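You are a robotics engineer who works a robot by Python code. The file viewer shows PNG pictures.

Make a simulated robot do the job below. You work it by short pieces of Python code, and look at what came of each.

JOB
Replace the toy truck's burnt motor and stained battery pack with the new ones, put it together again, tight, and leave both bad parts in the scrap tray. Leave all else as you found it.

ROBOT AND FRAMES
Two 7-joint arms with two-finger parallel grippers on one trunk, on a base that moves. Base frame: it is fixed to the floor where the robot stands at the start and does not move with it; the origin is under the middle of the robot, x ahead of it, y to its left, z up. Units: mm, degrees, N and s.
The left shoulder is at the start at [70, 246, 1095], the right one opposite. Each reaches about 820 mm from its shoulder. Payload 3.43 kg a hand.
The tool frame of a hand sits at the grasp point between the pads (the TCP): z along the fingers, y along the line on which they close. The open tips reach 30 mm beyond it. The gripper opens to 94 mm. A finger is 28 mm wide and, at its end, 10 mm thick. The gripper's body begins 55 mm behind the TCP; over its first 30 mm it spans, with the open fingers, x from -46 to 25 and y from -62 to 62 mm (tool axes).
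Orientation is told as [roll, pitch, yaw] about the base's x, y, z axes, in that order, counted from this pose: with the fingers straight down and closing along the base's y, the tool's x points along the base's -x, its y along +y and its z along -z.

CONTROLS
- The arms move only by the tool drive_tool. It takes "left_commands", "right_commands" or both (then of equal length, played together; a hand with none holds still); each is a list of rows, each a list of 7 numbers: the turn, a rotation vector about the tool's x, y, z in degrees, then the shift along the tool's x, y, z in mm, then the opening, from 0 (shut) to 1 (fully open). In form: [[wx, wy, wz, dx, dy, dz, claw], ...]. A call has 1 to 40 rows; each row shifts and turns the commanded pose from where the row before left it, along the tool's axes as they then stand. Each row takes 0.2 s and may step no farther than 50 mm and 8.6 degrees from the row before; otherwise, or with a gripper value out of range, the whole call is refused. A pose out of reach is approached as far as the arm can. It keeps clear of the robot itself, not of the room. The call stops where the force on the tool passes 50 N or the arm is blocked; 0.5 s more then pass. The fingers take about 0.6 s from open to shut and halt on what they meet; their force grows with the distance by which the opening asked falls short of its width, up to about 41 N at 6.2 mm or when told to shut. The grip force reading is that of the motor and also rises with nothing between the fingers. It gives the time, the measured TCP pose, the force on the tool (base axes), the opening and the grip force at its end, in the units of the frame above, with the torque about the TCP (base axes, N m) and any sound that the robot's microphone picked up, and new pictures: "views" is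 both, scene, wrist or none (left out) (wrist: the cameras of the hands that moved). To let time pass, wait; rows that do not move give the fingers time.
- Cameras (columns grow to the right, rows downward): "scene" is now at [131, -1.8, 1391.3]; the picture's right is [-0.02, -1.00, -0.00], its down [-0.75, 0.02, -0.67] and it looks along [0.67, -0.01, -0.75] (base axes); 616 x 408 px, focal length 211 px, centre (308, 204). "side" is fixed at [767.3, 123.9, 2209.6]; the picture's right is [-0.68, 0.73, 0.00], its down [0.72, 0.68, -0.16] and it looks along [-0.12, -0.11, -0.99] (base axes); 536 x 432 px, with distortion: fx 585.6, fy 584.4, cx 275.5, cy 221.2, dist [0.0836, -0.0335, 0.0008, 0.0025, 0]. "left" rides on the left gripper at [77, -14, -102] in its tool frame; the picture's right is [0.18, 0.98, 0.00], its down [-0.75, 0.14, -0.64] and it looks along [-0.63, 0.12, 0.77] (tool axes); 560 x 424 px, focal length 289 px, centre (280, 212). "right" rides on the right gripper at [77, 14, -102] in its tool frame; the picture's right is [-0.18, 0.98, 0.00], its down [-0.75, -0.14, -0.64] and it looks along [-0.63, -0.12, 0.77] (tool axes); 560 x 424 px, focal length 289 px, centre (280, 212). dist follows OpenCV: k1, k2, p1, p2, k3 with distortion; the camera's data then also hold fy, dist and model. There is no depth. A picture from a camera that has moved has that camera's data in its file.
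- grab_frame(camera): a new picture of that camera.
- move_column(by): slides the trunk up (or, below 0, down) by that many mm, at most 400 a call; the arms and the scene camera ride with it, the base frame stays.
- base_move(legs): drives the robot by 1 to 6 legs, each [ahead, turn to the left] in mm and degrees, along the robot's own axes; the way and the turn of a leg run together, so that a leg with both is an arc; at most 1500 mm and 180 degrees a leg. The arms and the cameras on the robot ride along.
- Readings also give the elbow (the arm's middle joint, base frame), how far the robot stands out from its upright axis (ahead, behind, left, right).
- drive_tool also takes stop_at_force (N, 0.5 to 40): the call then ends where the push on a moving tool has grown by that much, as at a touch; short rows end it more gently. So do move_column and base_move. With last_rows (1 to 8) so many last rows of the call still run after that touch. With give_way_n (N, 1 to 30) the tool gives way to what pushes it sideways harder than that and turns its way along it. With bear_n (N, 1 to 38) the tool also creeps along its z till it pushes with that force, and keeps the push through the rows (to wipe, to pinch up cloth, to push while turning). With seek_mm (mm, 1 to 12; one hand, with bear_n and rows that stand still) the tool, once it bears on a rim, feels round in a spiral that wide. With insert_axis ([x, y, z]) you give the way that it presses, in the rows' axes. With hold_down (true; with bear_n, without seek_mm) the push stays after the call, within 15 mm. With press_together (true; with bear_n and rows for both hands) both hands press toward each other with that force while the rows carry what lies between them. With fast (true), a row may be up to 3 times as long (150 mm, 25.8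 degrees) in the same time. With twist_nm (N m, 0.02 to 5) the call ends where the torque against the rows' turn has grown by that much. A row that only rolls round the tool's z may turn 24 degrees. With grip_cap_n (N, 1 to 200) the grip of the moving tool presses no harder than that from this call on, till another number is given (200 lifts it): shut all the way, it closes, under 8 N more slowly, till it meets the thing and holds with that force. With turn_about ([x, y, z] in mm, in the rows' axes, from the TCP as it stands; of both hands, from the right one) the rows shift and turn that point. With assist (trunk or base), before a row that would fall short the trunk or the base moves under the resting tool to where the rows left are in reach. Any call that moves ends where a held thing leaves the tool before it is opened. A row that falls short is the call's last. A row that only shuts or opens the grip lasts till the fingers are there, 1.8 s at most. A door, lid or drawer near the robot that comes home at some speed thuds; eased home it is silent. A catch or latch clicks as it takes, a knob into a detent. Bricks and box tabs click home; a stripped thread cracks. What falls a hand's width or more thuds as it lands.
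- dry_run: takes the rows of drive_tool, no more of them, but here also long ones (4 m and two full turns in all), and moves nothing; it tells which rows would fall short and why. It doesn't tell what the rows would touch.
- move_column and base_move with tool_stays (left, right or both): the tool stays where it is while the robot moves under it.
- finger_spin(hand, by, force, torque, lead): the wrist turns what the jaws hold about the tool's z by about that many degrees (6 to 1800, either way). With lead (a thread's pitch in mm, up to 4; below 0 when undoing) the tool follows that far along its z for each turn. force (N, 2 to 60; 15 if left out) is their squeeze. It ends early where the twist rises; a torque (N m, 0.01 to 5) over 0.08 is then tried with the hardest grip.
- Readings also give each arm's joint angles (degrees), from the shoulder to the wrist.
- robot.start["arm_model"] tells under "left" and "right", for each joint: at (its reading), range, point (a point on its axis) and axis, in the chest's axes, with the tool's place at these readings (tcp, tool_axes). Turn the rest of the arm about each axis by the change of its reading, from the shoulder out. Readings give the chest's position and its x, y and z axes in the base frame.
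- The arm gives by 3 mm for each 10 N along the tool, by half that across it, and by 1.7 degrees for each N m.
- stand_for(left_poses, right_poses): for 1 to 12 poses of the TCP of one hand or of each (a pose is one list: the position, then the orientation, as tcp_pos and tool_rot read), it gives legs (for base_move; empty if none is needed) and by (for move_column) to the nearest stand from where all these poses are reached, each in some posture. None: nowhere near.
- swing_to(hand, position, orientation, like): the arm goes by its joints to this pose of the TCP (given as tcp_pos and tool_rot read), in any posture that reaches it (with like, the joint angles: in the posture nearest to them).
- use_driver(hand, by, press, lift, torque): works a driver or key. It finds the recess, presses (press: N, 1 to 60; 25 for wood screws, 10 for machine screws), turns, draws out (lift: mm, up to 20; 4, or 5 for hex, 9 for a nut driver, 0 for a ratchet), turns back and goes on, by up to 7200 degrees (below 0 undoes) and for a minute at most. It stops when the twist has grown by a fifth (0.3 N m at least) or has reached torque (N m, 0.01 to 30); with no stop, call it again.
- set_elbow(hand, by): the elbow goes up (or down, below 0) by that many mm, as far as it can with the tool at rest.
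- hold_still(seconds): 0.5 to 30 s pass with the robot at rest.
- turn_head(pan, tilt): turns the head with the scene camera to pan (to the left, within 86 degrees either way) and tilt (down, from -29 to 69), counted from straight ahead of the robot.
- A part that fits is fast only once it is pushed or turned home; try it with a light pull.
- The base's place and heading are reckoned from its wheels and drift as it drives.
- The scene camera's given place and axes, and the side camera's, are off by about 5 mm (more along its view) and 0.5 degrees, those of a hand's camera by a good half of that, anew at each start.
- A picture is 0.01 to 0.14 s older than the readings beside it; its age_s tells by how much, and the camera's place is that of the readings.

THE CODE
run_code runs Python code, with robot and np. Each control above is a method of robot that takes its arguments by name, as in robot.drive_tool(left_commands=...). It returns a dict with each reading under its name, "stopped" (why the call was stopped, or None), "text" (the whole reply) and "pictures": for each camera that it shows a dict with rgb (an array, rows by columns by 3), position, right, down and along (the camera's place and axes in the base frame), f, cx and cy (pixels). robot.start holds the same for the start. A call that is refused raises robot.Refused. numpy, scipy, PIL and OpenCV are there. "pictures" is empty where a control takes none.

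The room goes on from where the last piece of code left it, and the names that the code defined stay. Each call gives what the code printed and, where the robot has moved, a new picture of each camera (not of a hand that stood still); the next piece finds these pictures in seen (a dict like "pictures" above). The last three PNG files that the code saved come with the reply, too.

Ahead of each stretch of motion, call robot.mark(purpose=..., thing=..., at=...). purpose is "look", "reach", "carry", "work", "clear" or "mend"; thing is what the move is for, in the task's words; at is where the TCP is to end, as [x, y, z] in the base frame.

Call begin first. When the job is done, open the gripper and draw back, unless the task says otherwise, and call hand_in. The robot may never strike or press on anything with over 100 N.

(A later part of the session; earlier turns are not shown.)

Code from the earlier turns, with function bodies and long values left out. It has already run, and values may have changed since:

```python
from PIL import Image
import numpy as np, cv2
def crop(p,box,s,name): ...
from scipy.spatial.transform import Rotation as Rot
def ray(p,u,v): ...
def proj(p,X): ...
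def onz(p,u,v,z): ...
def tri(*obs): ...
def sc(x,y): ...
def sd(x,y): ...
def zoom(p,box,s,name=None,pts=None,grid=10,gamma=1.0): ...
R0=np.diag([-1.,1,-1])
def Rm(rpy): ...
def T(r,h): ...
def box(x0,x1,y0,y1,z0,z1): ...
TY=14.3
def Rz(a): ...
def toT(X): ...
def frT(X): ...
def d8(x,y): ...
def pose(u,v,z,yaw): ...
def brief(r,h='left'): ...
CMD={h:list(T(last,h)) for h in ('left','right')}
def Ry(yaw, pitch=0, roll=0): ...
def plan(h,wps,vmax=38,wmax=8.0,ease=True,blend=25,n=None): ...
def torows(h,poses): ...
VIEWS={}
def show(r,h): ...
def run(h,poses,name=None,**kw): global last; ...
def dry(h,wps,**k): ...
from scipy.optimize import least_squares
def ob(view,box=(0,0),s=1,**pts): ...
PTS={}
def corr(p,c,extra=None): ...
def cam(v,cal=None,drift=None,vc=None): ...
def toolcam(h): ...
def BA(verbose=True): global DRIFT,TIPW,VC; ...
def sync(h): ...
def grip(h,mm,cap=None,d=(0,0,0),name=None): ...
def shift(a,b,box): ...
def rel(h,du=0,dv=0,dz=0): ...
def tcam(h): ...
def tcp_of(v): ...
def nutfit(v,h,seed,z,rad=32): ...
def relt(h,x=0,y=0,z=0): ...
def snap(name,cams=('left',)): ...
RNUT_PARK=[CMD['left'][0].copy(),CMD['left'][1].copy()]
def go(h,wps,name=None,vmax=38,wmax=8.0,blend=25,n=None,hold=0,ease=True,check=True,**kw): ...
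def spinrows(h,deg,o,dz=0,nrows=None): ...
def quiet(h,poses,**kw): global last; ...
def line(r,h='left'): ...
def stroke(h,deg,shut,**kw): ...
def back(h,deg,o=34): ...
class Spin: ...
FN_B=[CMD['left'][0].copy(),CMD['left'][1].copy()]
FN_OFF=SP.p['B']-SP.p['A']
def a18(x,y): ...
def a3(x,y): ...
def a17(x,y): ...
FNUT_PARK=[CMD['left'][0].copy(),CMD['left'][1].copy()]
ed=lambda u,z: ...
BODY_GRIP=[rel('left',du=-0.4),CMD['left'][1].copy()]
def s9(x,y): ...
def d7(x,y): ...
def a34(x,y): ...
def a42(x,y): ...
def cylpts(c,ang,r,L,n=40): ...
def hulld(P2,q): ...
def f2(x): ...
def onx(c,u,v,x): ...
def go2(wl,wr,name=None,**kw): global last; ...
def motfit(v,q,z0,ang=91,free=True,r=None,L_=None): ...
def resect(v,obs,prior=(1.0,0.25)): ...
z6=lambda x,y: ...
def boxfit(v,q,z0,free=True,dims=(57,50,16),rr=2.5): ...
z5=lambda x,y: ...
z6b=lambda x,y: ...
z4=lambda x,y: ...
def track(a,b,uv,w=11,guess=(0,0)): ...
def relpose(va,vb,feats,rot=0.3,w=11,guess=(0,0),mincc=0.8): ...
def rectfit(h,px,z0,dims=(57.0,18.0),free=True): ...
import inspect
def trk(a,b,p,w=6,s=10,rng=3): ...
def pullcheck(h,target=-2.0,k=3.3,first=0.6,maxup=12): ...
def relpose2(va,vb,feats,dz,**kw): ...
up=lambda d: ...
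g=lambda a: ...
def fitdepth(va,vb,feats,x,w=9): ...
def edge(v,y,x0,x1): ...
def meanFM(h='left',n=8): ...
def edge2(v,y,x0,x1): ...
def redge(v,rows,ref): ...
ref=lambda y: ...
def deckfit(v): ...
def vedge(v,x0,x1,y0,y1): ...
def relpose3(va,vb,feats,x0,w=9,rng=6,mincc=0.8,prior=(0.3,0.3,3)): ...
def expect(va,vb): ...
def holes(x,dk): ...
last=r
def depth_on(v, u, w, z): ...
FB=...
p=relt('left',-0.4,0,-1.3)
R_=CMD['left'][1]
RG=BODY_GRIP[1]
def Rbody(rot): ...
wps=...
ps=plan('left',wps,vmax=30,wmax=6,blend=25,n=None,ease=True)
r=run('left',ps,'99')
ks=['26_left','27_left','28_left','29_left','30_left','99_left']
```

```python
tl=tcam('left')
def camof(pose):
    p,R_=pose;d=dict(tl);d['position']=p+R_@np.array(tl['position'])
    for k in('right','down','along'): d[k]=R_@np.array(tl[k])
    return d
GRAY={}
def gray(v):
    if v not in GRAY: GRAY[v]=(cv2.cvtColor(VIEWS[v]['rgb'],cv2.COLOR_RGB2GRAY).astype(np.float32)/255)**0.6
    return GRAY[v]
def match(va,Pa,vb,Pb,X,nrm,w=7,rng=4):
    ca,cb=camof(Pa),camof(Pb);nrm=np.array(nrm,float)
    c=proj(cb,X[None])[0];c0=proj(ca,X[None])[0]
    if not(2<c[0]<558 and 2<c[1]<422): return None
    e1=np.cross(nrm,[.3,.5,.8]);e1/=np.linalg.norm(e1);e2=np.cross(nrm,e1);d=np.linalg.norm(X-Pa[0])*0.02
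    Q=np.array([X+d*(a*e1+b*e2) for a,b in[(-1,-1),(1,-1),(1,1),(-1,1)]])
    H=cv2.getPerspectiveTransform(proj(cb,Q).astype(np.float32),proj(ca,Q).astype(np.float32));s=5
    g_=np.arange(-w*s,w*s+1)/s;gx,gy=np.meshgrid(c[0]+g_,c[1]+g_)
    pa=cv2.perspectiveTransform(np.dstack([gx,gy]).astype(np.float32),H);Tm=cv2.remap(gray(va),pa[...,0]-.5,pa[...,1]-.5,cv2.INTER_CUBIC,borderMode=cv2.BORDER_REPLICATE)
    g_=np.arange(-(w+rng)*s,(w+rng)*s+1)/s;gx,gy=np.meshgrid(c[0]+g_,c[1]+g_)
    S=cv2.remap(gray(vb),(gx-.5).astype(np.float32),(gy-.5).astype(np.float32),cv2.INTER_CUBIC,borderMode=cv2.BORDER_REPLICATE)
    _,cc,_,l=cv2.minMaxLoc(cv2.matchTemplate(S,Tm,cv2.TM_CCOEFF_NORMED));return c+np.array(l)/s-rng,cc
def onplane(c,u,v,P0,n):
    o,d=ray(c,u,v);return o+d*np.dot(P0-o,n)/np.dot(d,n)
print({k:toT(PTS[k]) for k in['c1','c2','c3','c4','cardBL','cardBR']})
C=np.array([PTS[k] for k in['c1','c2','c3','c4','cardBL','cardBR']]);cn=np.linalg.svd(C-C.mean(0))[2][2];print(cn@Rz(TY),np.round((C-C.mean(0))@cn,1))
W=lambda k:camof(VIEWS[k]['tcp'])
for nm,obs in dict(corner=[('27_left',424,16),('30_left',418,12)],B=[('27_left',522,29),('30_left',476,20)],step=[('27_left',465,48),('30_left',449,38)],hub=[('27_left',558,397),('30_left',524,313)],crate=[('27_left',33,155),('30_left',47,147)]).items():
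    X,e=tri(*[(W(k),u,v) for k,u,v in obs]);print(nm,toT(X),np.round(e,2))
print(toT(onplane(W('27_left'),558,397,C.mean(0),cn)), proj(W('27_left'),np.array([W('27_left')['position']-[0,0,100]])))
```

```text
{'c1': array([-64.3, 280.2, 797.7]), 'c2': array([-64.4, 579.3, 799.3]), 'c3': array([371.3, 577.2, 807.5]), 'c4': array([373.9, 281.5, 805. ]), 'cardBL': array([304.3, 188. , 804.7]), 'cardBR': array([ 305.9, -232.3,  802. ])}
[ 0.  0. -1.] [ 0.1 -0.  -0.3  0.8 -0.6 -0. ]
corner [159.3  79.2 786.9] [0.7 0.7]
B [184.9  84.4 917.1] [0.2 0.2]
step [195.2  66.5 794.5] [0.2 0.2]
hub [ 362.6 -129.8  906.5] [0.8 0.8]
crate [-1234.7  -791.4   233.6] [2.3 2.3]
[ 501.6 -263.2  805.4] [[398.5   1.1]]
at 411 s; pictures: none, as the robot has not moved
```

```python
cn=Rz(TY)@np.array([-0.875,0,0.48]);cP=frT([362.6,-129.8,906.5]);UP=np.array([0,0,1.])
BF=[]  # (ref view,u,v,X0,normal,kind,depth sigma)
def addf(v,u,w,kind,z=None,sg=20):
    c=W(v)
    if kind=='card': X=onplane(c,u,w,cP,cn);n=cn;sg=4
    elif kind=='far': X=onz(c,u,w,z);n=Rz(TY)@np.array([1,0.5,0.3]);sg=300
    else: X=onz(c,u,w,z);n=UP
    BF.append(dict(v=v,uv=np.array([u,w],float),X=X,n=n,kind=kind,sg=sg))
for a in [(422,13,860),(467,17,898),(495,24,900),(457,43,838),(524,32,895),(472,29,850),(500,36,850)]: addf('29_left',a[0],a[1],'truck',a[2])
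for a in [(535,38,870),(272,6,838),(548,32,860)]: addf('30_left',a[0],a[1],'truck',a[2])
for a in [(543,354),(512,334),(527,316),(545,303),(530,385),(516,370),(552,326)]: addf('29_left',a[0],a[1],'card')
for a in [(524,331),(520,356),(540,345),(552,335),(524,372)]: addf('27_left',a[0],a[1],'card')
for a in [(550,380),(543,335),(545,305),(540,403)]: addf('30_left',a[0],a[1],'card')
for a in [(41,147,230),(20,140,260),(45,120,200),(15,155,270),(52,137,200)]: addf('29_left',a[0],a[1],'far',a[2])
def bundle(views,fix=None,it=3,truckmove=('99_left',),verbose=True):
    P={v:(VIEWS[v]['tcp'][0].copy(),VIEWS[v]['tcp'][1].copy()) for v in views};P0=dict(P);Xs=[f['X'].copy() for f in BF];tm=np.zeros(3)
    def mv(X,tm): return Rz(tm[2])@(X-frT([107,8,0]))+frT([107,8,0])+Rz(TY)@np.array([tm[0],tm[1],0])
    for k in range(it):
        obs=[]
        for i,f in enumerate(BF):
            obs.append((i,f['v'],f['uv']))
            X=onplane(camof(P[f['v']]),*f['uv'],Xs[i],f['n'])
            for v in views:
                if v==f['v']: continue
                m=match(f['v'],P[f['v']],v,P[v],X,f['n'],w=7,rng=7 if k==0 else 3)
                if m and m[1]>0.86: obs.append((i,v,m[0]))
        nv=len(views);iv={v:j for j,v in enumerate(views)}
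        def unpack(x):
            Pq={v:(P0[v][0]+x[6*j:6*j+3],Rot.from_rotvec(x[6*j+3:6*j+6],degrees=True).as_matrix()@P0[v][1]) for v,j in iv.items()}
            return Pq,x[6*nv:-3].reshape(-1,3),x[-3:]
        def fun(x):
            Pq,Xq,tq=unpack(x);cs={v:camof(Pq[v]) for v in views};r=[]
            for i,v,uv in obs:
                X=mv(Xq[i],tq) if BF[i]['kind']=='truck' and v not in OLDV else Xq[i]
                r.append((proj(cs[v],X[None])[0]-uv)/0.25)
            pri=[x[:6*nv].reshape(-1,6)/[.7,.7,.7,.12,.12,.12]]
            dp=[np.dot(Xq[i]-f['X'],f['n'] if f['kind']=='card' else UP)/f['sg'] for i,f in enumerate(BF)]
            return np.r_[np.concatenate(r),pri[0].ravel(),dp,(tq-TM0)/[.4,.4,.1]]
        x0=np.r_[np.concatenate([np.r_[P[v][0]-P0[v][0],Rot.from_matrix(P[v][1]@P0[v][1].T).as_rotvec(degrees=True)] for v in views]),np.ravel(Xs),tm]
        s=least_squares(fun,x0,loss='soft_l1',x_scale='jac',max_nfev=25);P,Xq,tm=unpack(s.x);Xs=list(Xq)
        if verbose: print(k,len(obs),'median res',np.round(np.median(np.abs(s.fun[:2*len(obs)]))*.25,2),'truck move',np.round(tm,2))
    if verbose:
        for v in views: print(v,toT(P[v][0]),'reading',toT(P0[v][0]),np.round(Rot.from_matrix(Rz(-TY)@P[v][1]@R0.T).as_euler('xyz',degrees=True),2),sum(o[1]==v for o in obs))
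    return P,tm,mv
OLDV=['25_left','26_left','27_left','28_left','29_left','30_left'];TM0=np.array([-0.4,-0.25,0.07])
import time;t0=time.time()
PP,tm,mv=bundle(OLDV+['99_left']);print(time.time()-t0)
```

```text
0 133 median res 0.07 truck move [-0.9 -0.2  0.1]
1 132 median res 0.06 truck move [-0.9 -0.2  0.1]
2 132 median res 0.06 truck move [-0.8 -0.2  0.1]
25_left [ 134.1    8.  1012.6] reading [ 134.2    7.8 1013. ] [-18.6  -0.1 -90. ] 22
26_left [120.2   7.8 969.7] reading [120.5   8.2 970.1] [-18.5  -0.1 -90.1] 17
27_left [118.2   8.2 969.8] reading [118.    7.  969.5] [-18.6   0.1 -90.1] 16
28_left [118.6   8.3 984.8] reading [119.6   8.  984.5] [-18.8   0.1 -90.1] 19
29_left [ 118.6    8.4 1006.7] reading [ 118.6    9.1 1007. ] [-18.7  -0.  -90.2] 23
30_left [ 119.5    8.8 1049.8] reading [ 118.5    8.2 1049.5] [-18.9  -0.2 -90.1] 19
99_left [ 119.3    8.7 1050. ] reading [ 119.2    9.4 1049.9] [-19.3  -0.2 -89.5] 16
54.89907670021057
at 411 s; pictures: none, as the robot has not moved
```

```python
FB2=FB+[(70,168,depth_on('33_left',70,168,935-85)),(186,8,depth_on('33_left',186,8,935-85)),(313,258,depth_on('33_left',313,258,974-85))]
x26=relpose3('99_left','26_left',[f for f in FB2 if f[:2] not in[(111,104),(468,199)]],[0,-2,0,0,0,0],w=8,rng=8,mincc=0.7,prior=(1,1,1))
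x27=relpose3('99_left','27_left',[f for f in FB2 if f[:2] not in[(111,104),(468,199)]],np.zeros(6),w=8,rng=6,mincc=0.7,prior=(1,1,1))
x29=relpose3('99_left','29_left',FB2,np.zeros(6),w=8,rng=6,mincc=0.7,prior=(1,1,1))
def target(view,x):
    p,R_=PP[view];Rt=R_@Rot.from_rotvec(x[3:],degrees=True).as_matrix();pt=p+R_@x[:3]
    return mv(pt,tm),Rz(tm[2])@Rt
eul=lambda R_:np.round(Rot.from_matrix(Rz(-TY)@R_@R0.T).as_euler('xyz',degrees=True),2)
for v,x in[('26_left',x26),('27_left',x27),('29_left',x29)]:
    pt,Rt=target(v,x);print(v,np.round(Rz(-TY)@(pt-frT([0,0,0])),2),eul(Rt))
    p9,R9=PP['99_left']
    for nm,q in[('front tube',[2.5,7.5,891]),('rear tube',[212.5,9.7,891])]:
        Xs_=frT(q);pt0,Rt0=target('26_left',x26);loc=Rt0.T@(Xs_-pt0)
        print('   ',nm,'there:',toT(pt+Rt@loc),' now:',toT(p9+R9@loc))
Image.fromarray(np.hstack([zoom(VIEWS[k],(450,185,480,220),14,gamma=0.5,grid=5) for k in ['26_left','27_left','28_left']])).save('a.png')
```

```text
[(418, 97, [-3.4, -3.2], 0.93), (204, 57, [-2.4, -2.6], 0.77), (367, 103, [-2.4, -3.8], 0.81), (192, 12, [-2.8, -1.4], 0.63), (401, 63, [-4.0, -3.2], 0.95), (70, 168, [-1.0, 0.0], 0.99), (313, 258, [-3.4, 1.4], 0.5)]
 shift [0.4, -2.76, 1.49, 0.42, -0.08, -0.25] res [ 0.1  0.   0.1  0.3 -1.  -0.2  0.3 -0.  -0.2 -0. ]
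[(418, 97, [-1.0, -1.0], 0.94), (204, 57, [0.8, -1.0], 0.78), (367, 103, [0.0, -2.0], 0.85), (192, 12, [0.4, 0.2], 0.61), (401, 63, [-1.0, -1.2], 0.95), (70, 168, [-0.2, 0.8], 0.99), (313, 258, [-2.4, 4.2], 0.48)]
 shift [0.2, 0.18, 0.75, 0.26, -0.34, -0.08] res [-0.  -0.  -0.   0.1 -0.  -0.1  0.1  0.1 -0.  -0. ]
[(111, 104, [0.2, 0.4], 0.97), (468, 199, [-1.0, -1.0], 0.85), (418, 97, [-1.0, -1.0], 0.94), (204, 57, [0.8, -1.0], 0.93), (367, 103, [0.0, -2.0], 0.86), (192, 12, [0.4, 0.0], 0.85), (401, 63, [-1.0, -1.0], 0.96), (70, 168, [0.0, 0.8], 0.99), (313, 258, [-0.2, 0.0], 0.85)]
 shift [0.2, 0.08, 0.62, 0.14, -0.41, -0.02] res [-0.  -0.1  0.2 -0.1  0.   0.3 -0.1 -0.  -0.2 -0.  -0.1  0.3  0.1  0.2 -0.2 -0.1  0.5 -1.3]
26_left [116.3   8.  969.1] [-18.9  -0.1 -89.7]
    front tube there: [  2.5   7.5 891. ]  now: [  4.9   7.8 972.6]
    rear tube there: [212.5   9.7 891. ]  now: [214.9  10.5 971.2]
27_left [117.4   8.2 969. ] [-18.9  -0.2 -89.8]
    front tube there: [  3.5   7.8 890.8]  now: [  4.9   7.8 972.6]
    rear tube there: [213.6   9.6 890.9]  now: [214.9  10.5 971.2]
29_left [ 117.7    8.4 1006. ] [-18.9  -0.4 -89.9]
    front tube there: [  3.9   7.9 927.9]  now: [  4.9   7.8 972.6]
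    rear tube there: [213.9   9.3 927.9]  now: [214.9  10.5 971.2]
at 411 s; pictures: a.png
```

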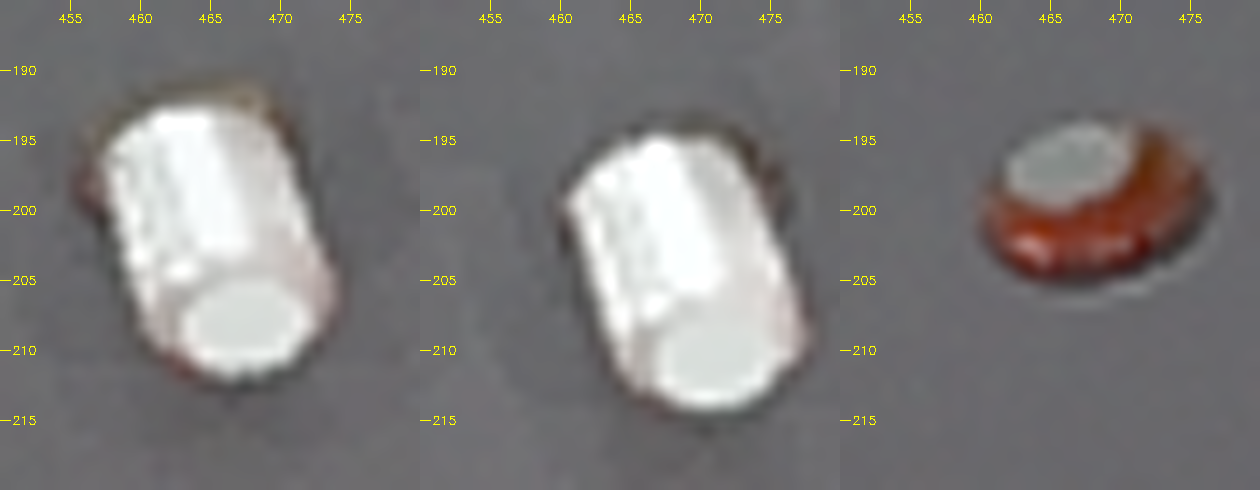

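```python
def buildpts():
    out=[]
    for f in BF:
        X=onplane(camof(PP[f['v']]),*f['uv'],f['X'],f['n'])
        for k in range(3):
            obs=[(f['v'],f['uv'])]
            for v in OLDV:
                if v!=f['v']:
                    m=match(f['v'],PP[f['v']],v,PP[v],X,f['n'],w=7,rng=7 if k==0 else 3)
                    if m and m[1]>0.86: obs.append((v,m[0]))
            cs=[camof(PP[v]) for v,_ in obs]
            s=least_squares(lambda Y:np.r_[np.concatenate([(proj(c,Y[None])[0]-o[1])/.25 for c,o in zip(cs,obs)]),np.dot(Y-f['X'],f['n'] if f['kind']=='card' else UP)/f['sg']],X,loss='soft_l1');X=s.x
            X=onplane(camof(PP[f['v']]),*f['uv'],X,f['n'])
        if len(obs)>=2: out.append(dict(f,X=X,views=[o[0] for o in obs]))
    return out
BP=buildpts();print(len(BP))
def locate(v):
    P0=VIEWS[v]['tcp'];P=P0
    for k in range(2):
        obs=[]
        for f in BP:
            rv=min(f['views'],key=lambda w:abs(PP[w][0][2]-P0[0][2]))
            m=match(rv,PP[rv],v,P,f['X'],f['n'],w=7,rng=7 if k==0 else 3)
            if m and m[1]>0.86: obs.append((mv(f['X'],tm) if f['kind']=='truck' else f['X'],m[0],f['kind']))
        Xq=np.array([o[0] for o in obs]);U=np.array([o[1] for o in obs])
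        un=lambda x:(P0[0]+x[:3],Rot.from_rotvec(x[3:],degrees=True).as_matrix()@P0[1])
        s=least_squares(lambda x:np.r_[((proj(camof(un(x)),Xq)-U)/.25).ravel(),x/[1,1,1,.15,.15,.15]],np.zeros(6),loss='soft_l1');P=un(s.x)
    print(v,np.round(Rz(-TY)@(P[0]-frT([0,0,0])),2),eul(P[1]),[sum(o[2]==k for o in obs) for k in('truck','card','far')],'res',np.round(np.median(np.abs(s.fun[:-6]))*.25,2))
    return P
pt0,Rt0=target('26_left',x26);pt0=pt0+Rz(TY)@np.array([0.4,0.05,0])
def tubes(P):
    for nm,q in[('front',[2.5,7.5,891]),('rear',[212.5,9.7,891])]:
        d=Rz(-TY)@(P[0]+P[1]@(Rt0.T@(frT(q)-pt0))-frT(q));print('  ',nm,'tube off by',np.round(d,2).tolist())
P9=locate('99_left');tubes(P9)
dR=Rt0@P9[1].T;dp=pt0-P9[0];dp[2]=-26
r=go('left',[(CMD['left'][0]+dp,dR@CMD['left'][1],None)],'100',n=6,stop_at_force=3)
P100=locate('100_left');tubes(P100)
```

```text
26
99_left [ 119.4    8.3 1049.7] [-19.2  -0.1 -89.5] [8, 4, 3] res 0.1
   front tube off by [2.15, 0.01, 81.24]
   rear tube off by [2.14, 0.54, 79.93]
t=412.6 left T=[ 116.8    9.5 1023.5] rot=[-18.5  -0.2 -90.1] cmdT=[ 116.9    7.7 1024. ] F=[ 0.4  0.6 -0.6] M=[-0.0, -0.02, -0.03] w=84.3 gf=24.6 stop=None
    q [115.9, 26.0, 63.8, 103.4, -23.6, -94.7, 3.1] {"left joints allow a turn about the tool's z of": [230.0, -220.0]}
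100_left [ 115.8    8.8 1024.4] [-18.5  -0.2 -90. ] [7, 4, 4] res 0.19
   front tube off by [-0.39, 1.26, 54.56]
   rear tube off by [-0.39, 0.02, 55.91]
at 413 s; pictures: scene, left, side
```

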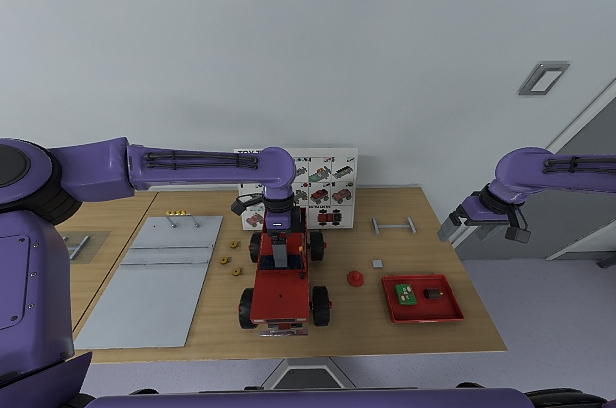

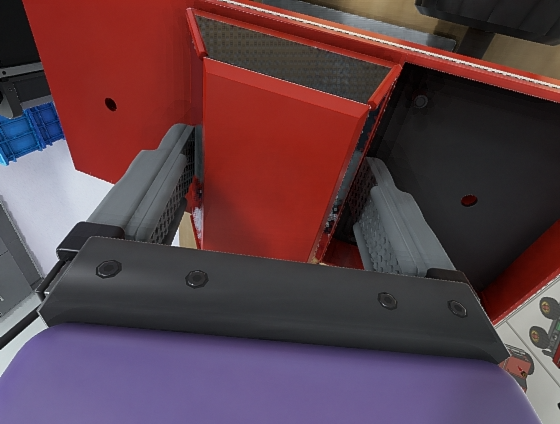

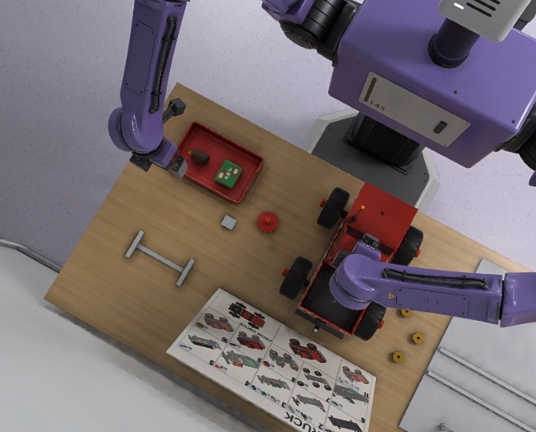

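```python
r=robot.hold_still(seconds=0.5);last=r;print(line(r),r['left_tool_rot'],r['left_mean force'])
snap('100b');P100=locate('100b_left');tubes(P100)
x=relpose3('99_left','100b_left',FB2,np.zeros(6),w=8,rng=4,mincc=0.8,prior=(1,1,1))
print(eul(CMD['left'][1]),eul(Rt0))
```

```text
t=413.2 T=[ 116.6    9.5 1023.4] yaw=-90.1 F=[ 0.6 -0.1 -1.4] Mz=0.01 w=84.3 gf=24.6   [-18.5, -0.2, -75.8] [0.06, 0.08, -0.94]
100b_left [ 115.9    8.7 1024.3] [-18.6  -0.1 -90. ] [6, 4, 4] res 0.13
   front tube off by [-0.46, 1.25, 54.55]
   rear tube off by [-0.45, -0.04, 55.69]
[(111, 104, [0.0, 0.0], 1.0), (468, 199, [0.0, 0.0], 1.0), (418, 97, [0.0, 0.0], 0.99), (204, 57, [0.0, 0.0], 0.94), (367, 103, [0.0, 0.0], 0.98), (192, 12, [0.0, 0.0], 0.97), (401, 63, [0.0, 0.0], 0.99), (70, 168, [0.0, 0.0], 1.0), (313, 258, [0.0, 0.0], 0.97)]
 shift [0.0, 0.0, 0.0, 0.0, 0.0, 0.0] res [-0. -0. -0.  0.  0.  0. -0.  0.  0.  0.  0.  0.  0.  0.  0.  0.  0.  0.]
[-18.6   0.  -90.1] [-18.9  -0.1 -89.7]
at 413 s; pictures: scene, side
```

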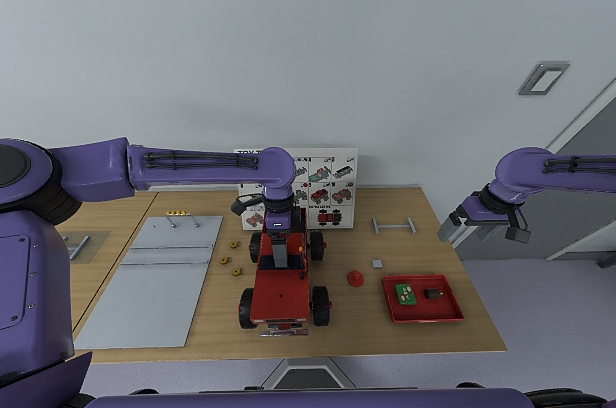

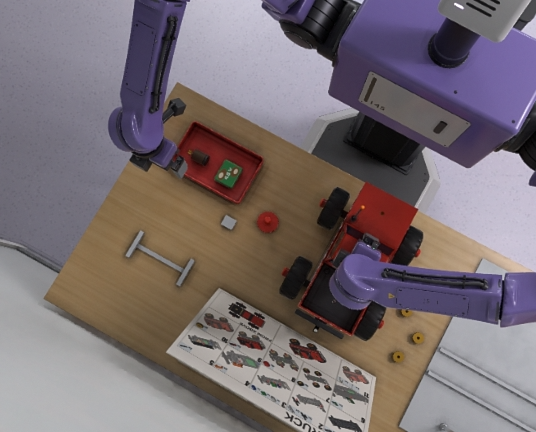

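```python
dR=Rt0@P100[1].T;dp=pt0-P100[0];dp[2]=0
p=CMD['left'][0]+dp;Rn=dR@CMD['left'][1]
ps=[(p-UP*d,Rn,0) for d in (0.5,1.5,3.5,5.5,7.5,7.5)]
r=run('left',ps,'101',stop_at_force=3)
P101=locate('101_left');tubes(P101)
```

```text
t=414.8 left T=[ 117.3    7.6 1017.1] rot=[-19.   -0.1 -89.5] cmdT=[ 117.8    7.1 1016.5] F=[-0.  -0.4 -0.9] M=[-0.0, -0.02, -0.04] w=84.3 gf=23.9 stop=None
    q [115.0, 25.6, 63.3, 102.8, -24.0, -94.0, 2.8] {"left joints allow a turn about the tool's z of": [230.0, -220.0]}
101_left [ 116.9    8.2 1017.5] [-19.1  -0.1 -89.5] [6, 8, 4] res 0.14
   front tube off by [-0.17, -0.21, 48.84]
   rear tube off by [-0.18, 0.57, 48.04]
at 415 s; pictures: scene, left, side
```

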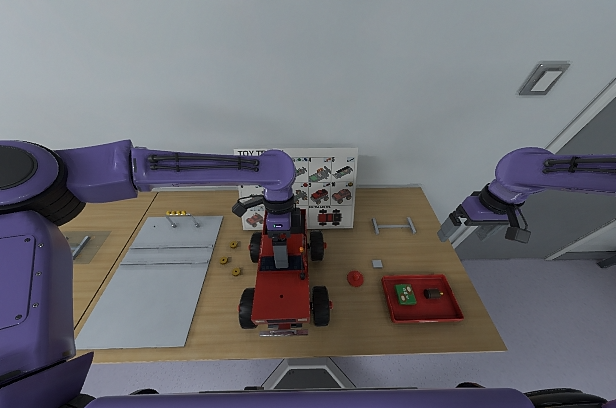

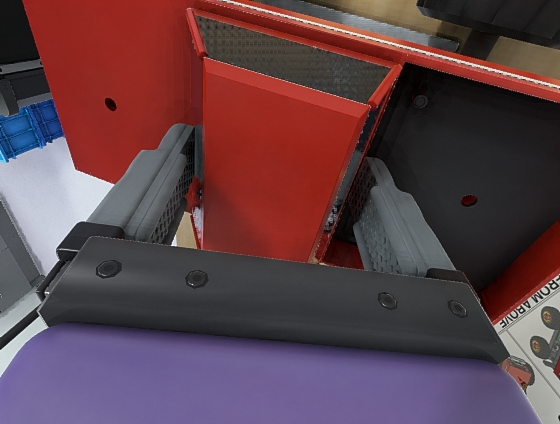

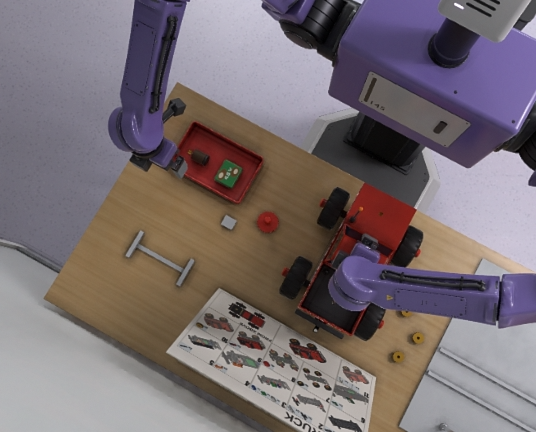

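```python
p,Rn=CMD['left']
ds=np.r_[2,4,6,8,10,np.linspace(13.5,52,12)]
ps=[(p-UP*d,Rz(-0.1*min(1,max(0,(d-10)/10)))@Rn,0) for d in ds]
r=run('left',ps,'102',stop_at_force=4)
P102=locate('102_left');tubes(P102)
x=relpose3('99_left','102_left',FB2,np.zeros(6),w=8,rng=5,mincc=0.8,prior=(1,1,1))
```

```text
t=418.9 left T=[117.5   7.5 969.4] rot=[-19.    0.  -89.5] cmdT=[117.5   7.5 969.4] F=[0.3 0.2 1. ] M=[-0.01, -0.12, -0.07] w=84.3 gf=23.6 stop=stopped in row 17 (left hand): the force on the tool changed by as much as was asked; the commanded pose now lies on the row's line, as far along as the tool got
    q [109.2, 25.0, 62.2, 102.4, -31.2, -89.4, 1.5] {"left joints allow a turn about the tool's z of": [230.0, -220.0], 'stopped in row 17 (left hand)': "the force on the tool changed by as much as was asked; the commanded pose now lies on the row's line, as far along as the tool got"}
102_left [116.5   7.7 969.6] [-18.8  -0.1 -89.6] [6, 7, 4] res 0.17
   front tube off by [-0.14, -0.49, 0.33]
   rear tube off by [-0.14, -0.17, 0.65]
[(111, 104, [5.0, -4.4], 0.34), (468, 199, [-5.0, 5.0], -0.13), (418, 97, [0.0, 0.0], 0.98), (204, 57, [0.0, 0.0], 0.82), (367, 103, [0.0, 0.0], 0.97), (192, 12, [0.0, -0.2], 0.58), (401, 63, [0.0, 0.0], 0.97), (70, 168, [0.0, 0.0], 0.99), (313, 258, [-1.8, 2.8], 0.55)]
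 shift [0.0, 0.0, 0.0, 0.0, 0.0, 0.0] res [ 0.  0. -0.  0.  0.  0.  0.  0.  0.  0.]
at 419 s; pictures: scene, left, side
```

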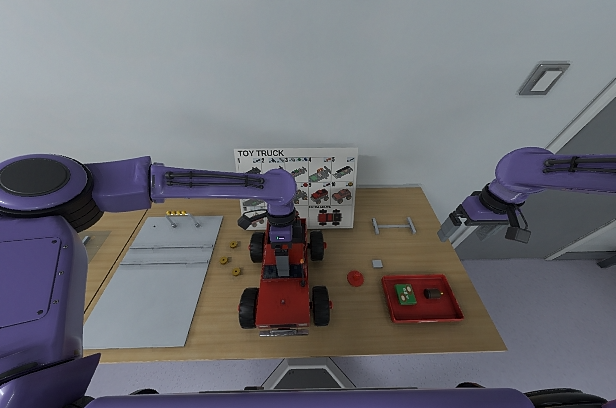

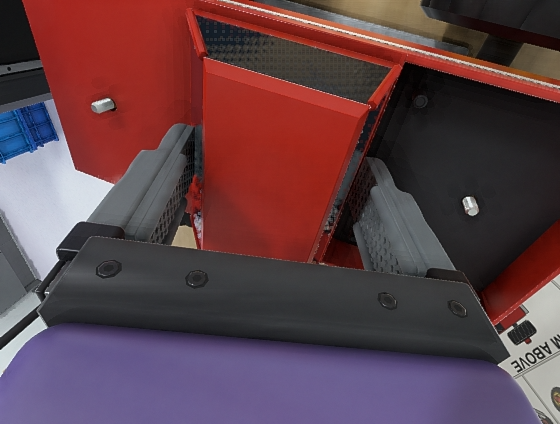

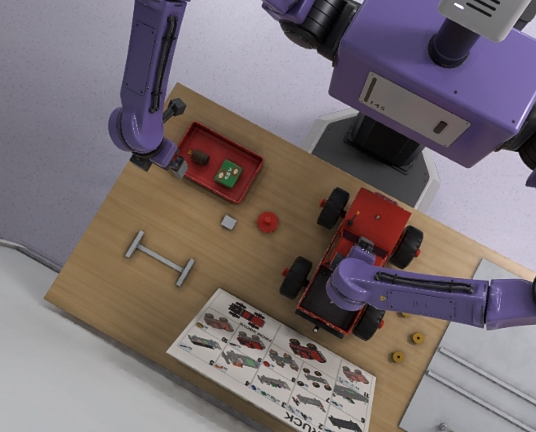

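```python
for k in range(9,25):
    k=f'{k}_left';p,R_=VIEWS[k]['tcp'];print(k,toT(p),eul(R_))
for nm,P_ in [('FNUT',FNUT_PARK),('RNUT',RNUT_PARK),('FN_B',FN_B),('FN_OFF',FN_OFF)]: print(nm,toT(P_[0]),eul(P_[1]))
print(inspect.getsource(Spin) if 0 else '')
Image.fromarray(np.vstack([np.hstack([VIEWS[f'{k}_left']['rgb'] for k in ks]) for ks in [(16,17,18),(19,20,21),(22,23,24)]])).save('a.png')
robot.mark(purpose='clear',thing='truck body',at=[float(x) for x in relt('left',0,0,-70)])
p,R_=CMD['left']
r=run('left',[(p,R_,1.0)],'103')
```

```text
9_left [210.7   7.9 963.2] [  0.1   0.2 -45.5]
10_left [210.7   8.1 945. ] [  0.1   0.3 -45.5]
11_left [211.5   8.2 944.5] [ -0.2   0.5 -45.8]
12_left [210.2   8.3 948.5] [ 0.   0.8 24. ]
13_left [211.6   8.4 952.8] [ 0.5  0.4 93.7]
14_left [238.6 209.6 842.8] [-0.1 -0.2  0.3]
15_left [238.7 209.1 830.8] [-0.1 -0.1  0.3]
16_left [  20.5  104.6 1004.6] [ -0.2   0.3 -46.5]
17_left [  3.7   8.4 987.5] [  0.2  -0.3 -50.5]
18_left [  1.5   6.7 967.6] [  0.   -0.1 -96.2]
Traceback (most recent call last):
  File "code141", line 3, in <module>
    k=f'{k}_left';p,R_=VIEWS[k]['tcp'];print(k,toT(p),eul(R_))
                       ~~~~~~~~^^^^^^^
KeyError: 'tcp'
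at 419 s; pictures: none, as the robot has not moved
```

```python
for k in range(19,25):
    k=f'{k}_left'
    if VIEWS[k].get('tcp') is not None: p,R_=VIEWS[k]['tcp'];print(k,toT(p),eul(R_))
for nm,P_ in [('FNUT',FNUT_PARK),('RNUT',RNUT_PARK),('FN_B',FN_B),('FN_OFF',FN_OFF)]: print(nm,toT(P_[0]),eul(P_[1]))
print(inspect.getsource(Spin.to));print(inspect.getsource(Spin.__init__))
Image.fromarray(np.vstack([np.hstack([VIEWS[f'{k}_left']['rgb'] for k in ks]) for ks in [(16,17,18),(19,20,21),(22,23,24)]])).save('a.png')
robot.mark(purpose='clear',thing='truck body',at=[float(x) for x in relt('left',0,0,-70)])
p,R_=CMD['left']
r=run('left',[(p,R_,1.0)],'103')
```

```text
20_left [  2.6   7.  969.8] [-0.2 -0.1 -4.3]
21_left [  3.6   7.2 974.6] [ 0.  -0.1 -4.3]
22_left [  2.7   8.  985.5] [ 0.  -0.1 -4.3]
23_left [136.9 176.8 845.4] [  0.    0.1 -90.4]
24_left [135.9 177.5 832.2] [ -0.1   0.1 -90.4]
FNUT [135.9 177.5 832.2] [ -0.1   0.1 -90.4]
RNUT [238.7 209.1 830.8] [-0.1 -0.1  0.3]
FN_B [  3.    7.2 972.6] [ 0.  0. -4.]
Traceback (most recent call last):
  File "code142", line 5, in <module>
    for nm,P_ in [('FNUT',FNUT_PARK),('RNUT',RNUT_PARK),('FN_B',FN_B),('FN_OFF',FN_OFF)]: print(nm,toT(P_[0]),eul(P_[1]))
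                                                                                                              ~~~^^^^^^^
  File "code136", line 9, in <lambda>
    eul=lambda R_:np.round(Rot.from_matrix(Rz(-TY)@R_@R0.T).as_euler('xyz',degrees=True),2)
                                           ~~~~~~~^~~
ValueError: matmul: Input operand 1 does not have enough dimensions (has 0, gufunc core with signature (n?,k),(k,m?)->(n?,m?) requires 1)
at 419 s; pictures: none, as the robot has not moved
```

```python
print(FN_OFF)
Image.fromarray(np.vstack([np.hstack([VIEWS[f'{k}_left']['rgb'] for k in ks]) for ks in [(16,17,18),(19,20,21),(22,23,24)]])).save('a.png')
robot.mark(purpose='clear',thing='truck body',at=[float(x) for x in relt('left',0,0,-70)])
p,R_=CMD['left']
r=run('left',[(p,R_,1.0)],'103')
```

```text
[1.1 2.1 0. ]
t=419.6 left T=[116.9   7.2 969.1] rot=[-19.   -0.1 -89.7] cmdT=[117.5   7.5 969.4] F=[0.  0.5 0.6] M=[0.03, -0.02, 0.0] w=94.1 gf=0.0 stop=None
    q [109.2, 25.0, 62.2, 102.5, -31.3, -89.3, 1.5] {'left_mean force': [-0.29, 0.2, 0.0], 'right_mean force': [0.17, 0.21, 0.04], "left joints allow a turn about the tool's z of": [230.0, -220.0]}
at 420 s; pictures: scene, left, side, a.png
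```

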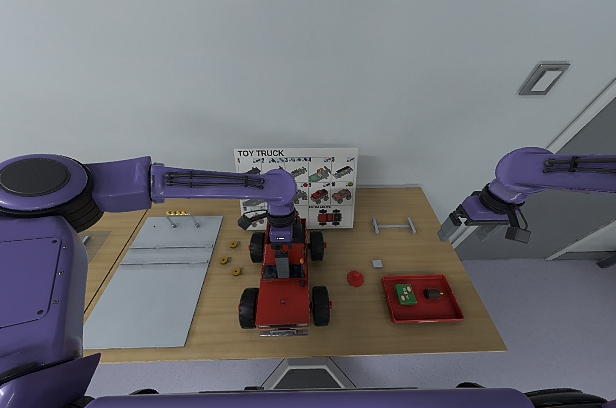

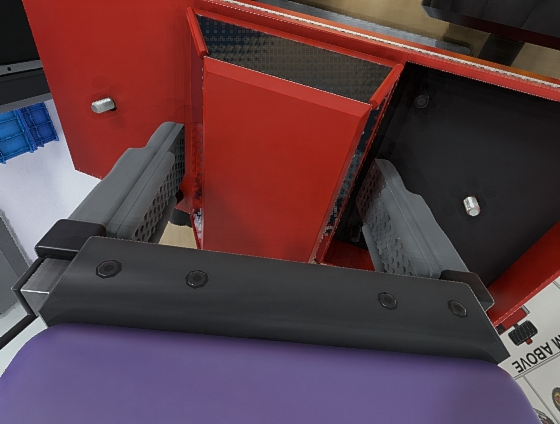

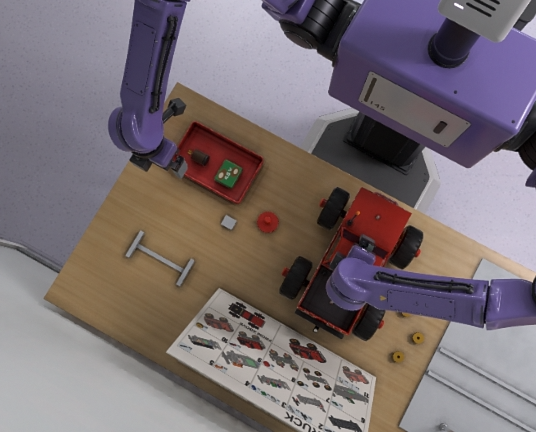

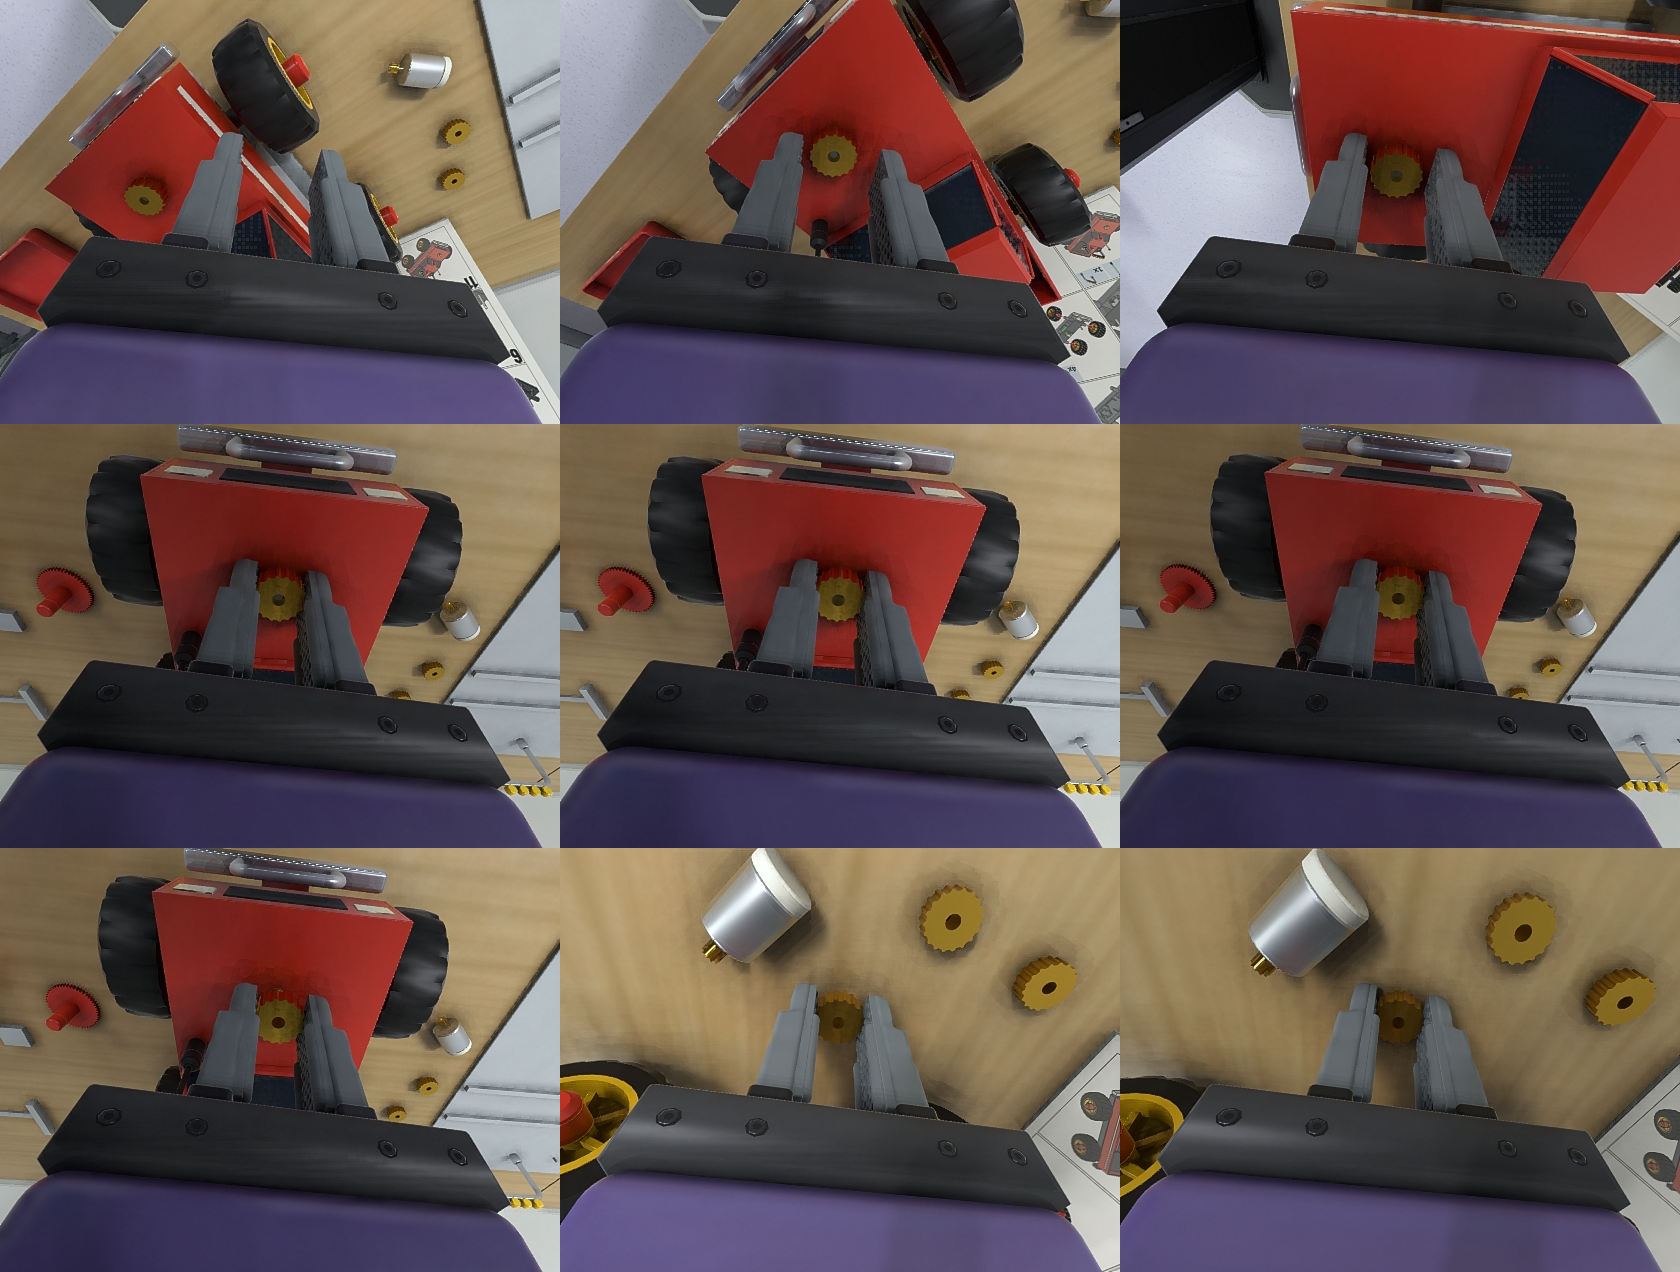

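```python
Image.fromarray(np.vstack([np.hstack([zoom(VIEWS[k],(80,85,125,125),10,gamma=0.6,grid=10),zoom(VIEWS[k],(448,182,493,222),10,gamma=0.6,grid=10)]) for k in ['26_left','103_left']])).save('a.png')
Image.fromarray(np.vstack([np.hstack([VIEWS[f'{k}_left']['rgb'] for k in ks]) for ks in [(9,10,11),(12,13,14)]])).save('b.png')
p,R_=CMD['left']
robot.mark(purpose='reach',thing='rear thumb nut',at=[float(x) for x in RNUT_PARK[0]])
r=go('left',[(relt('left',0,0,-45),None,94),(relt('left',0,0,-75),None,94),(frT([200,130,1030]),Ry(-45),60),(frT([238.7,209,940]),Ry(0),42),(frT([238.7,209.3,856]),Ry(0),42)],'104',blend=25)
print(nutfit('104_left','left',(280,150),44))
```

```text
t=423.9 left T=[238.5 209.1 855.4] rot=[ 0.   0.  -0.2] cmdT=[238.7 209.3 856. ] F=[ 0.2  0.6 -0.9] M=[0.02, 0.03, -0.01] w=41.9 gf=0.1 stop=None
    q [110.5, 36.7, 35.5, 92.1, -55.0, -57.7, 55.5] {"left joints allow a turn about the tool's z of": [240.0, -190.0]}
(array([-17.1, -40.8,  77. ]), 13.27)
at 424 s; pictures: scene, left, side, a.png, b.png
```

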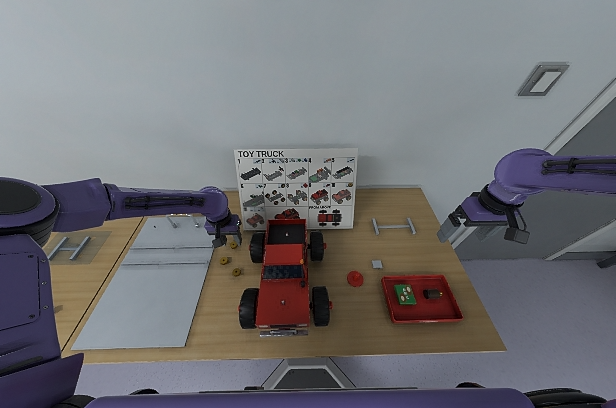

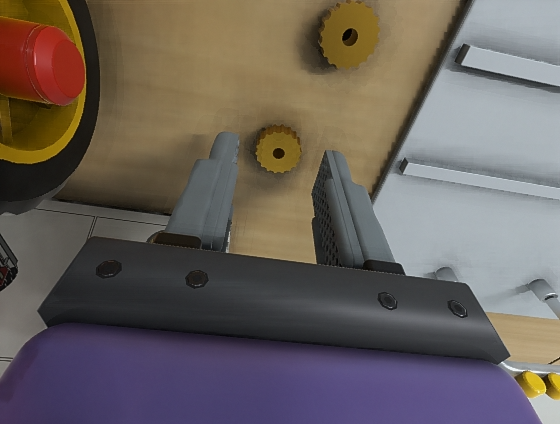

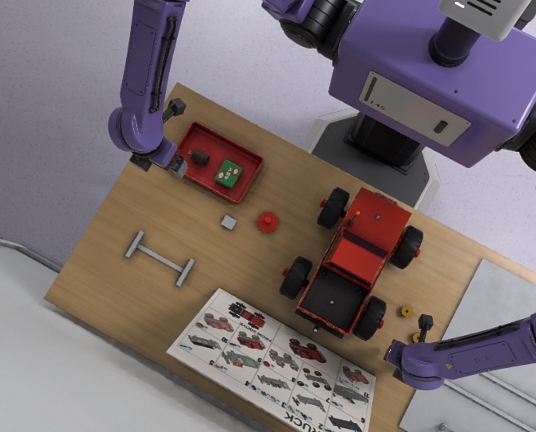

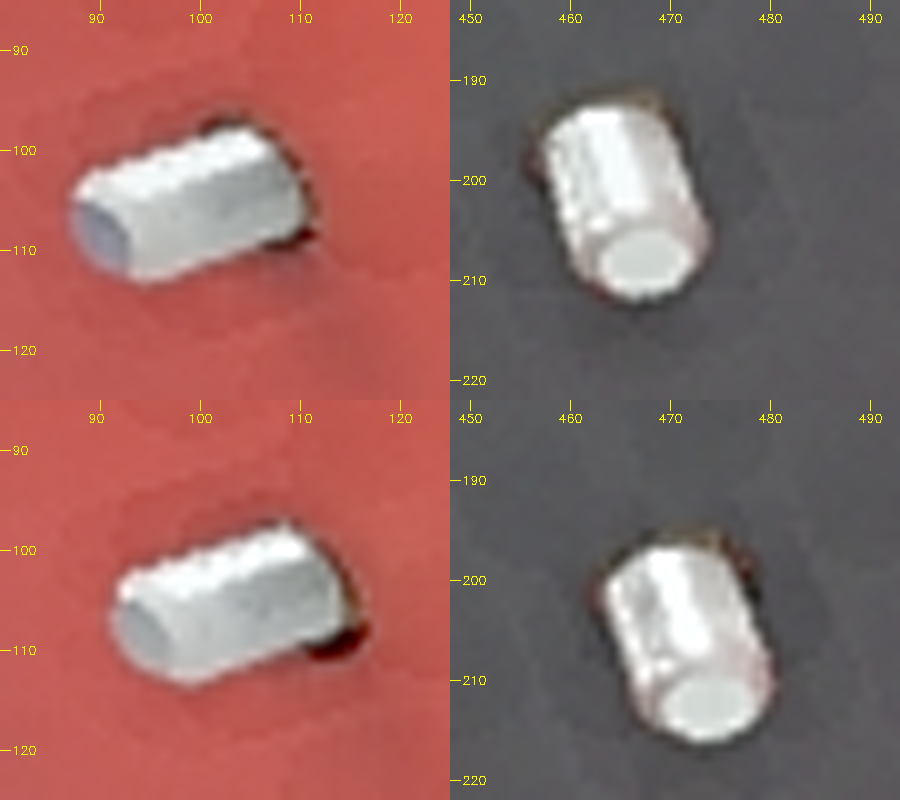

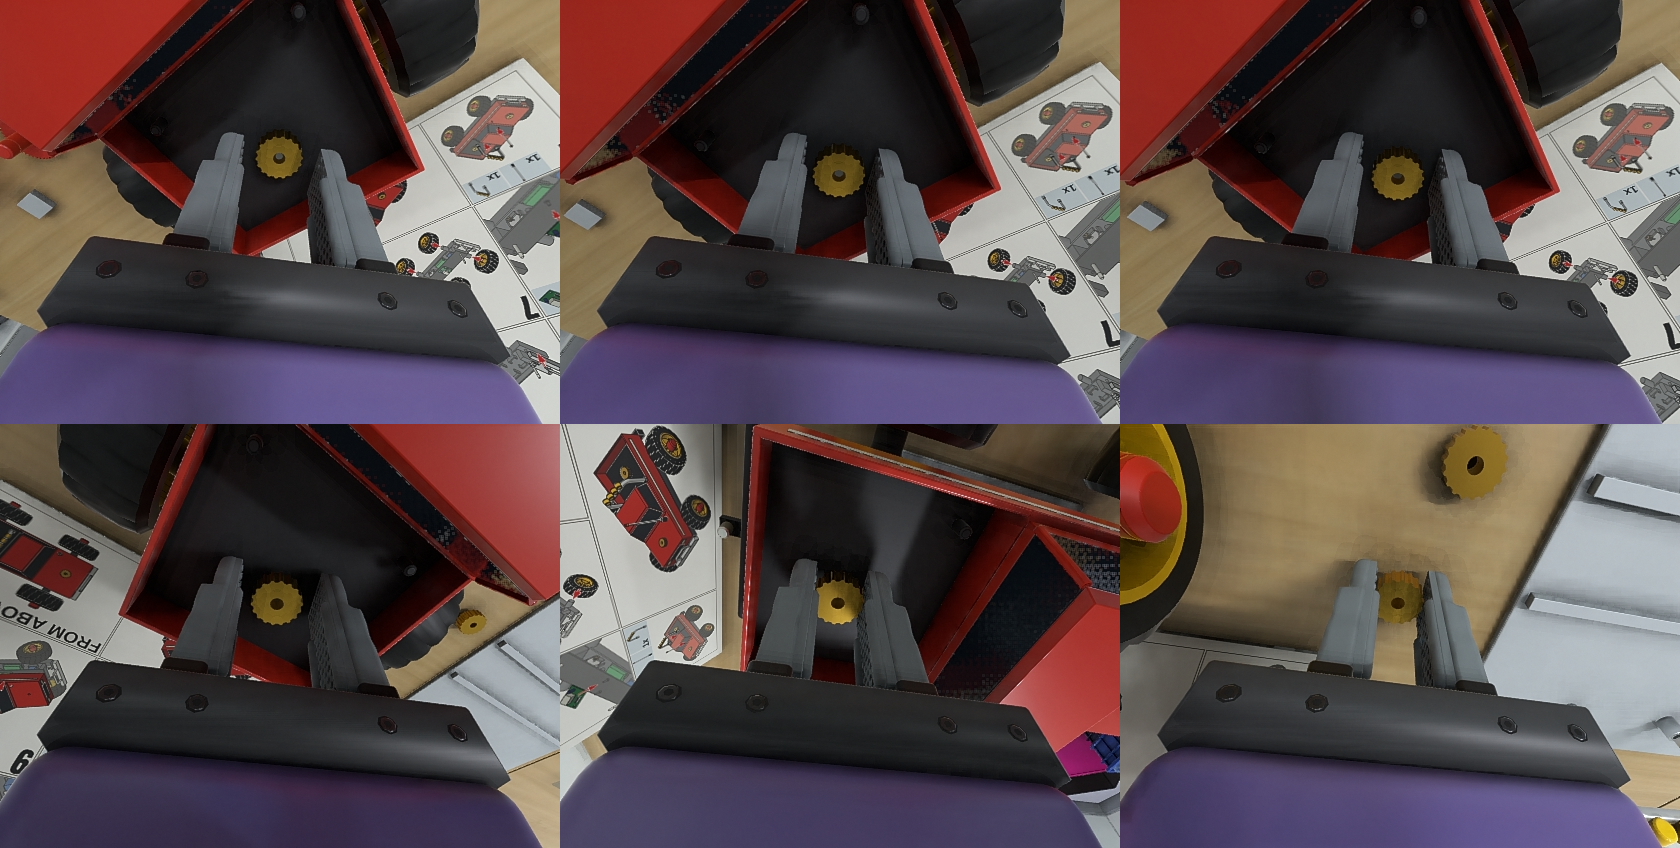

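```python
def bore(v,seed,rad=9):
    a=cv2.resize(VIEWS[v]['rgb'],None,fx=8,fy=8,interpolation=cv2.INTER_CUBIC).astype(float)[...,1]
    x,y=int(seed[0]*8),int(seed[1]*8);Rr=rad*8;b=a[y-Rr:y+Rr,x-Rr:x+Rr]
    ring=np.median(np.r_[b[0],b[-1],b[:,0],b[:,-1]]);m=(b<0.72*ring).astype(np.uint8)
    n,lab,st,ce=cv2.connectedComponentsWithStats(m);k=1+np.argmax(st[1:,4])
    c=cv2.convexHull(np.argwhere(lab==k)[:,::-1].astype(np.int32));M=cv2.moments(c)
    return np.array([(x-Rr+M['m10']/M['m00']+.5)/8,(y-Rr+M['m01']/M['m00']+.5)/8]),round(2*np.sqrt(M['m00']/np.pi)/8,1)
print('axis',proj(tl,np.array([[0,0,20.],[0,0,43.4]])))
for v,s,z in[('104_left',(279,153.5),43.4),('14_left',(277.5,179),19),('13_left',(278,179),19),('23_left',(279,175),20),('22_left',(279,175),20)]:
    c,d=bore(v,s);print(v,np.round(c,1),d,np.round(onz(tl,*c,z),2))
Image.fromarray(np.hstack([zoom(VIEWS['104_left'],(250,120,310,185),10,gamma=0.7),zoom(VIEWS['13_left'],(250,145,310,210),10,gamma=0.7),zoom(VIEWS['22_left'],(250,130,310,195),10,gamma=0.7)])).save('a.png')
```

```text
axis [[277.8 176.5]
 [278.  153.5]]
104_left [278.7 153.4] 11.5 [ 0.1  0.4 43.4]
14_left [277.9 179.3] 12.5 [-1.   0.2 19. ]
13_left [279.7 177.6] 15.2 [ 0.2  0.9 19. ]
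23_left [278. 175.] 11.0 [ 0.9 -0.1 20. ]
22_left [278.5 174.7] 12.5 [ 1.1  0.1 20. ]
at 424 s; pictures: a.png
```

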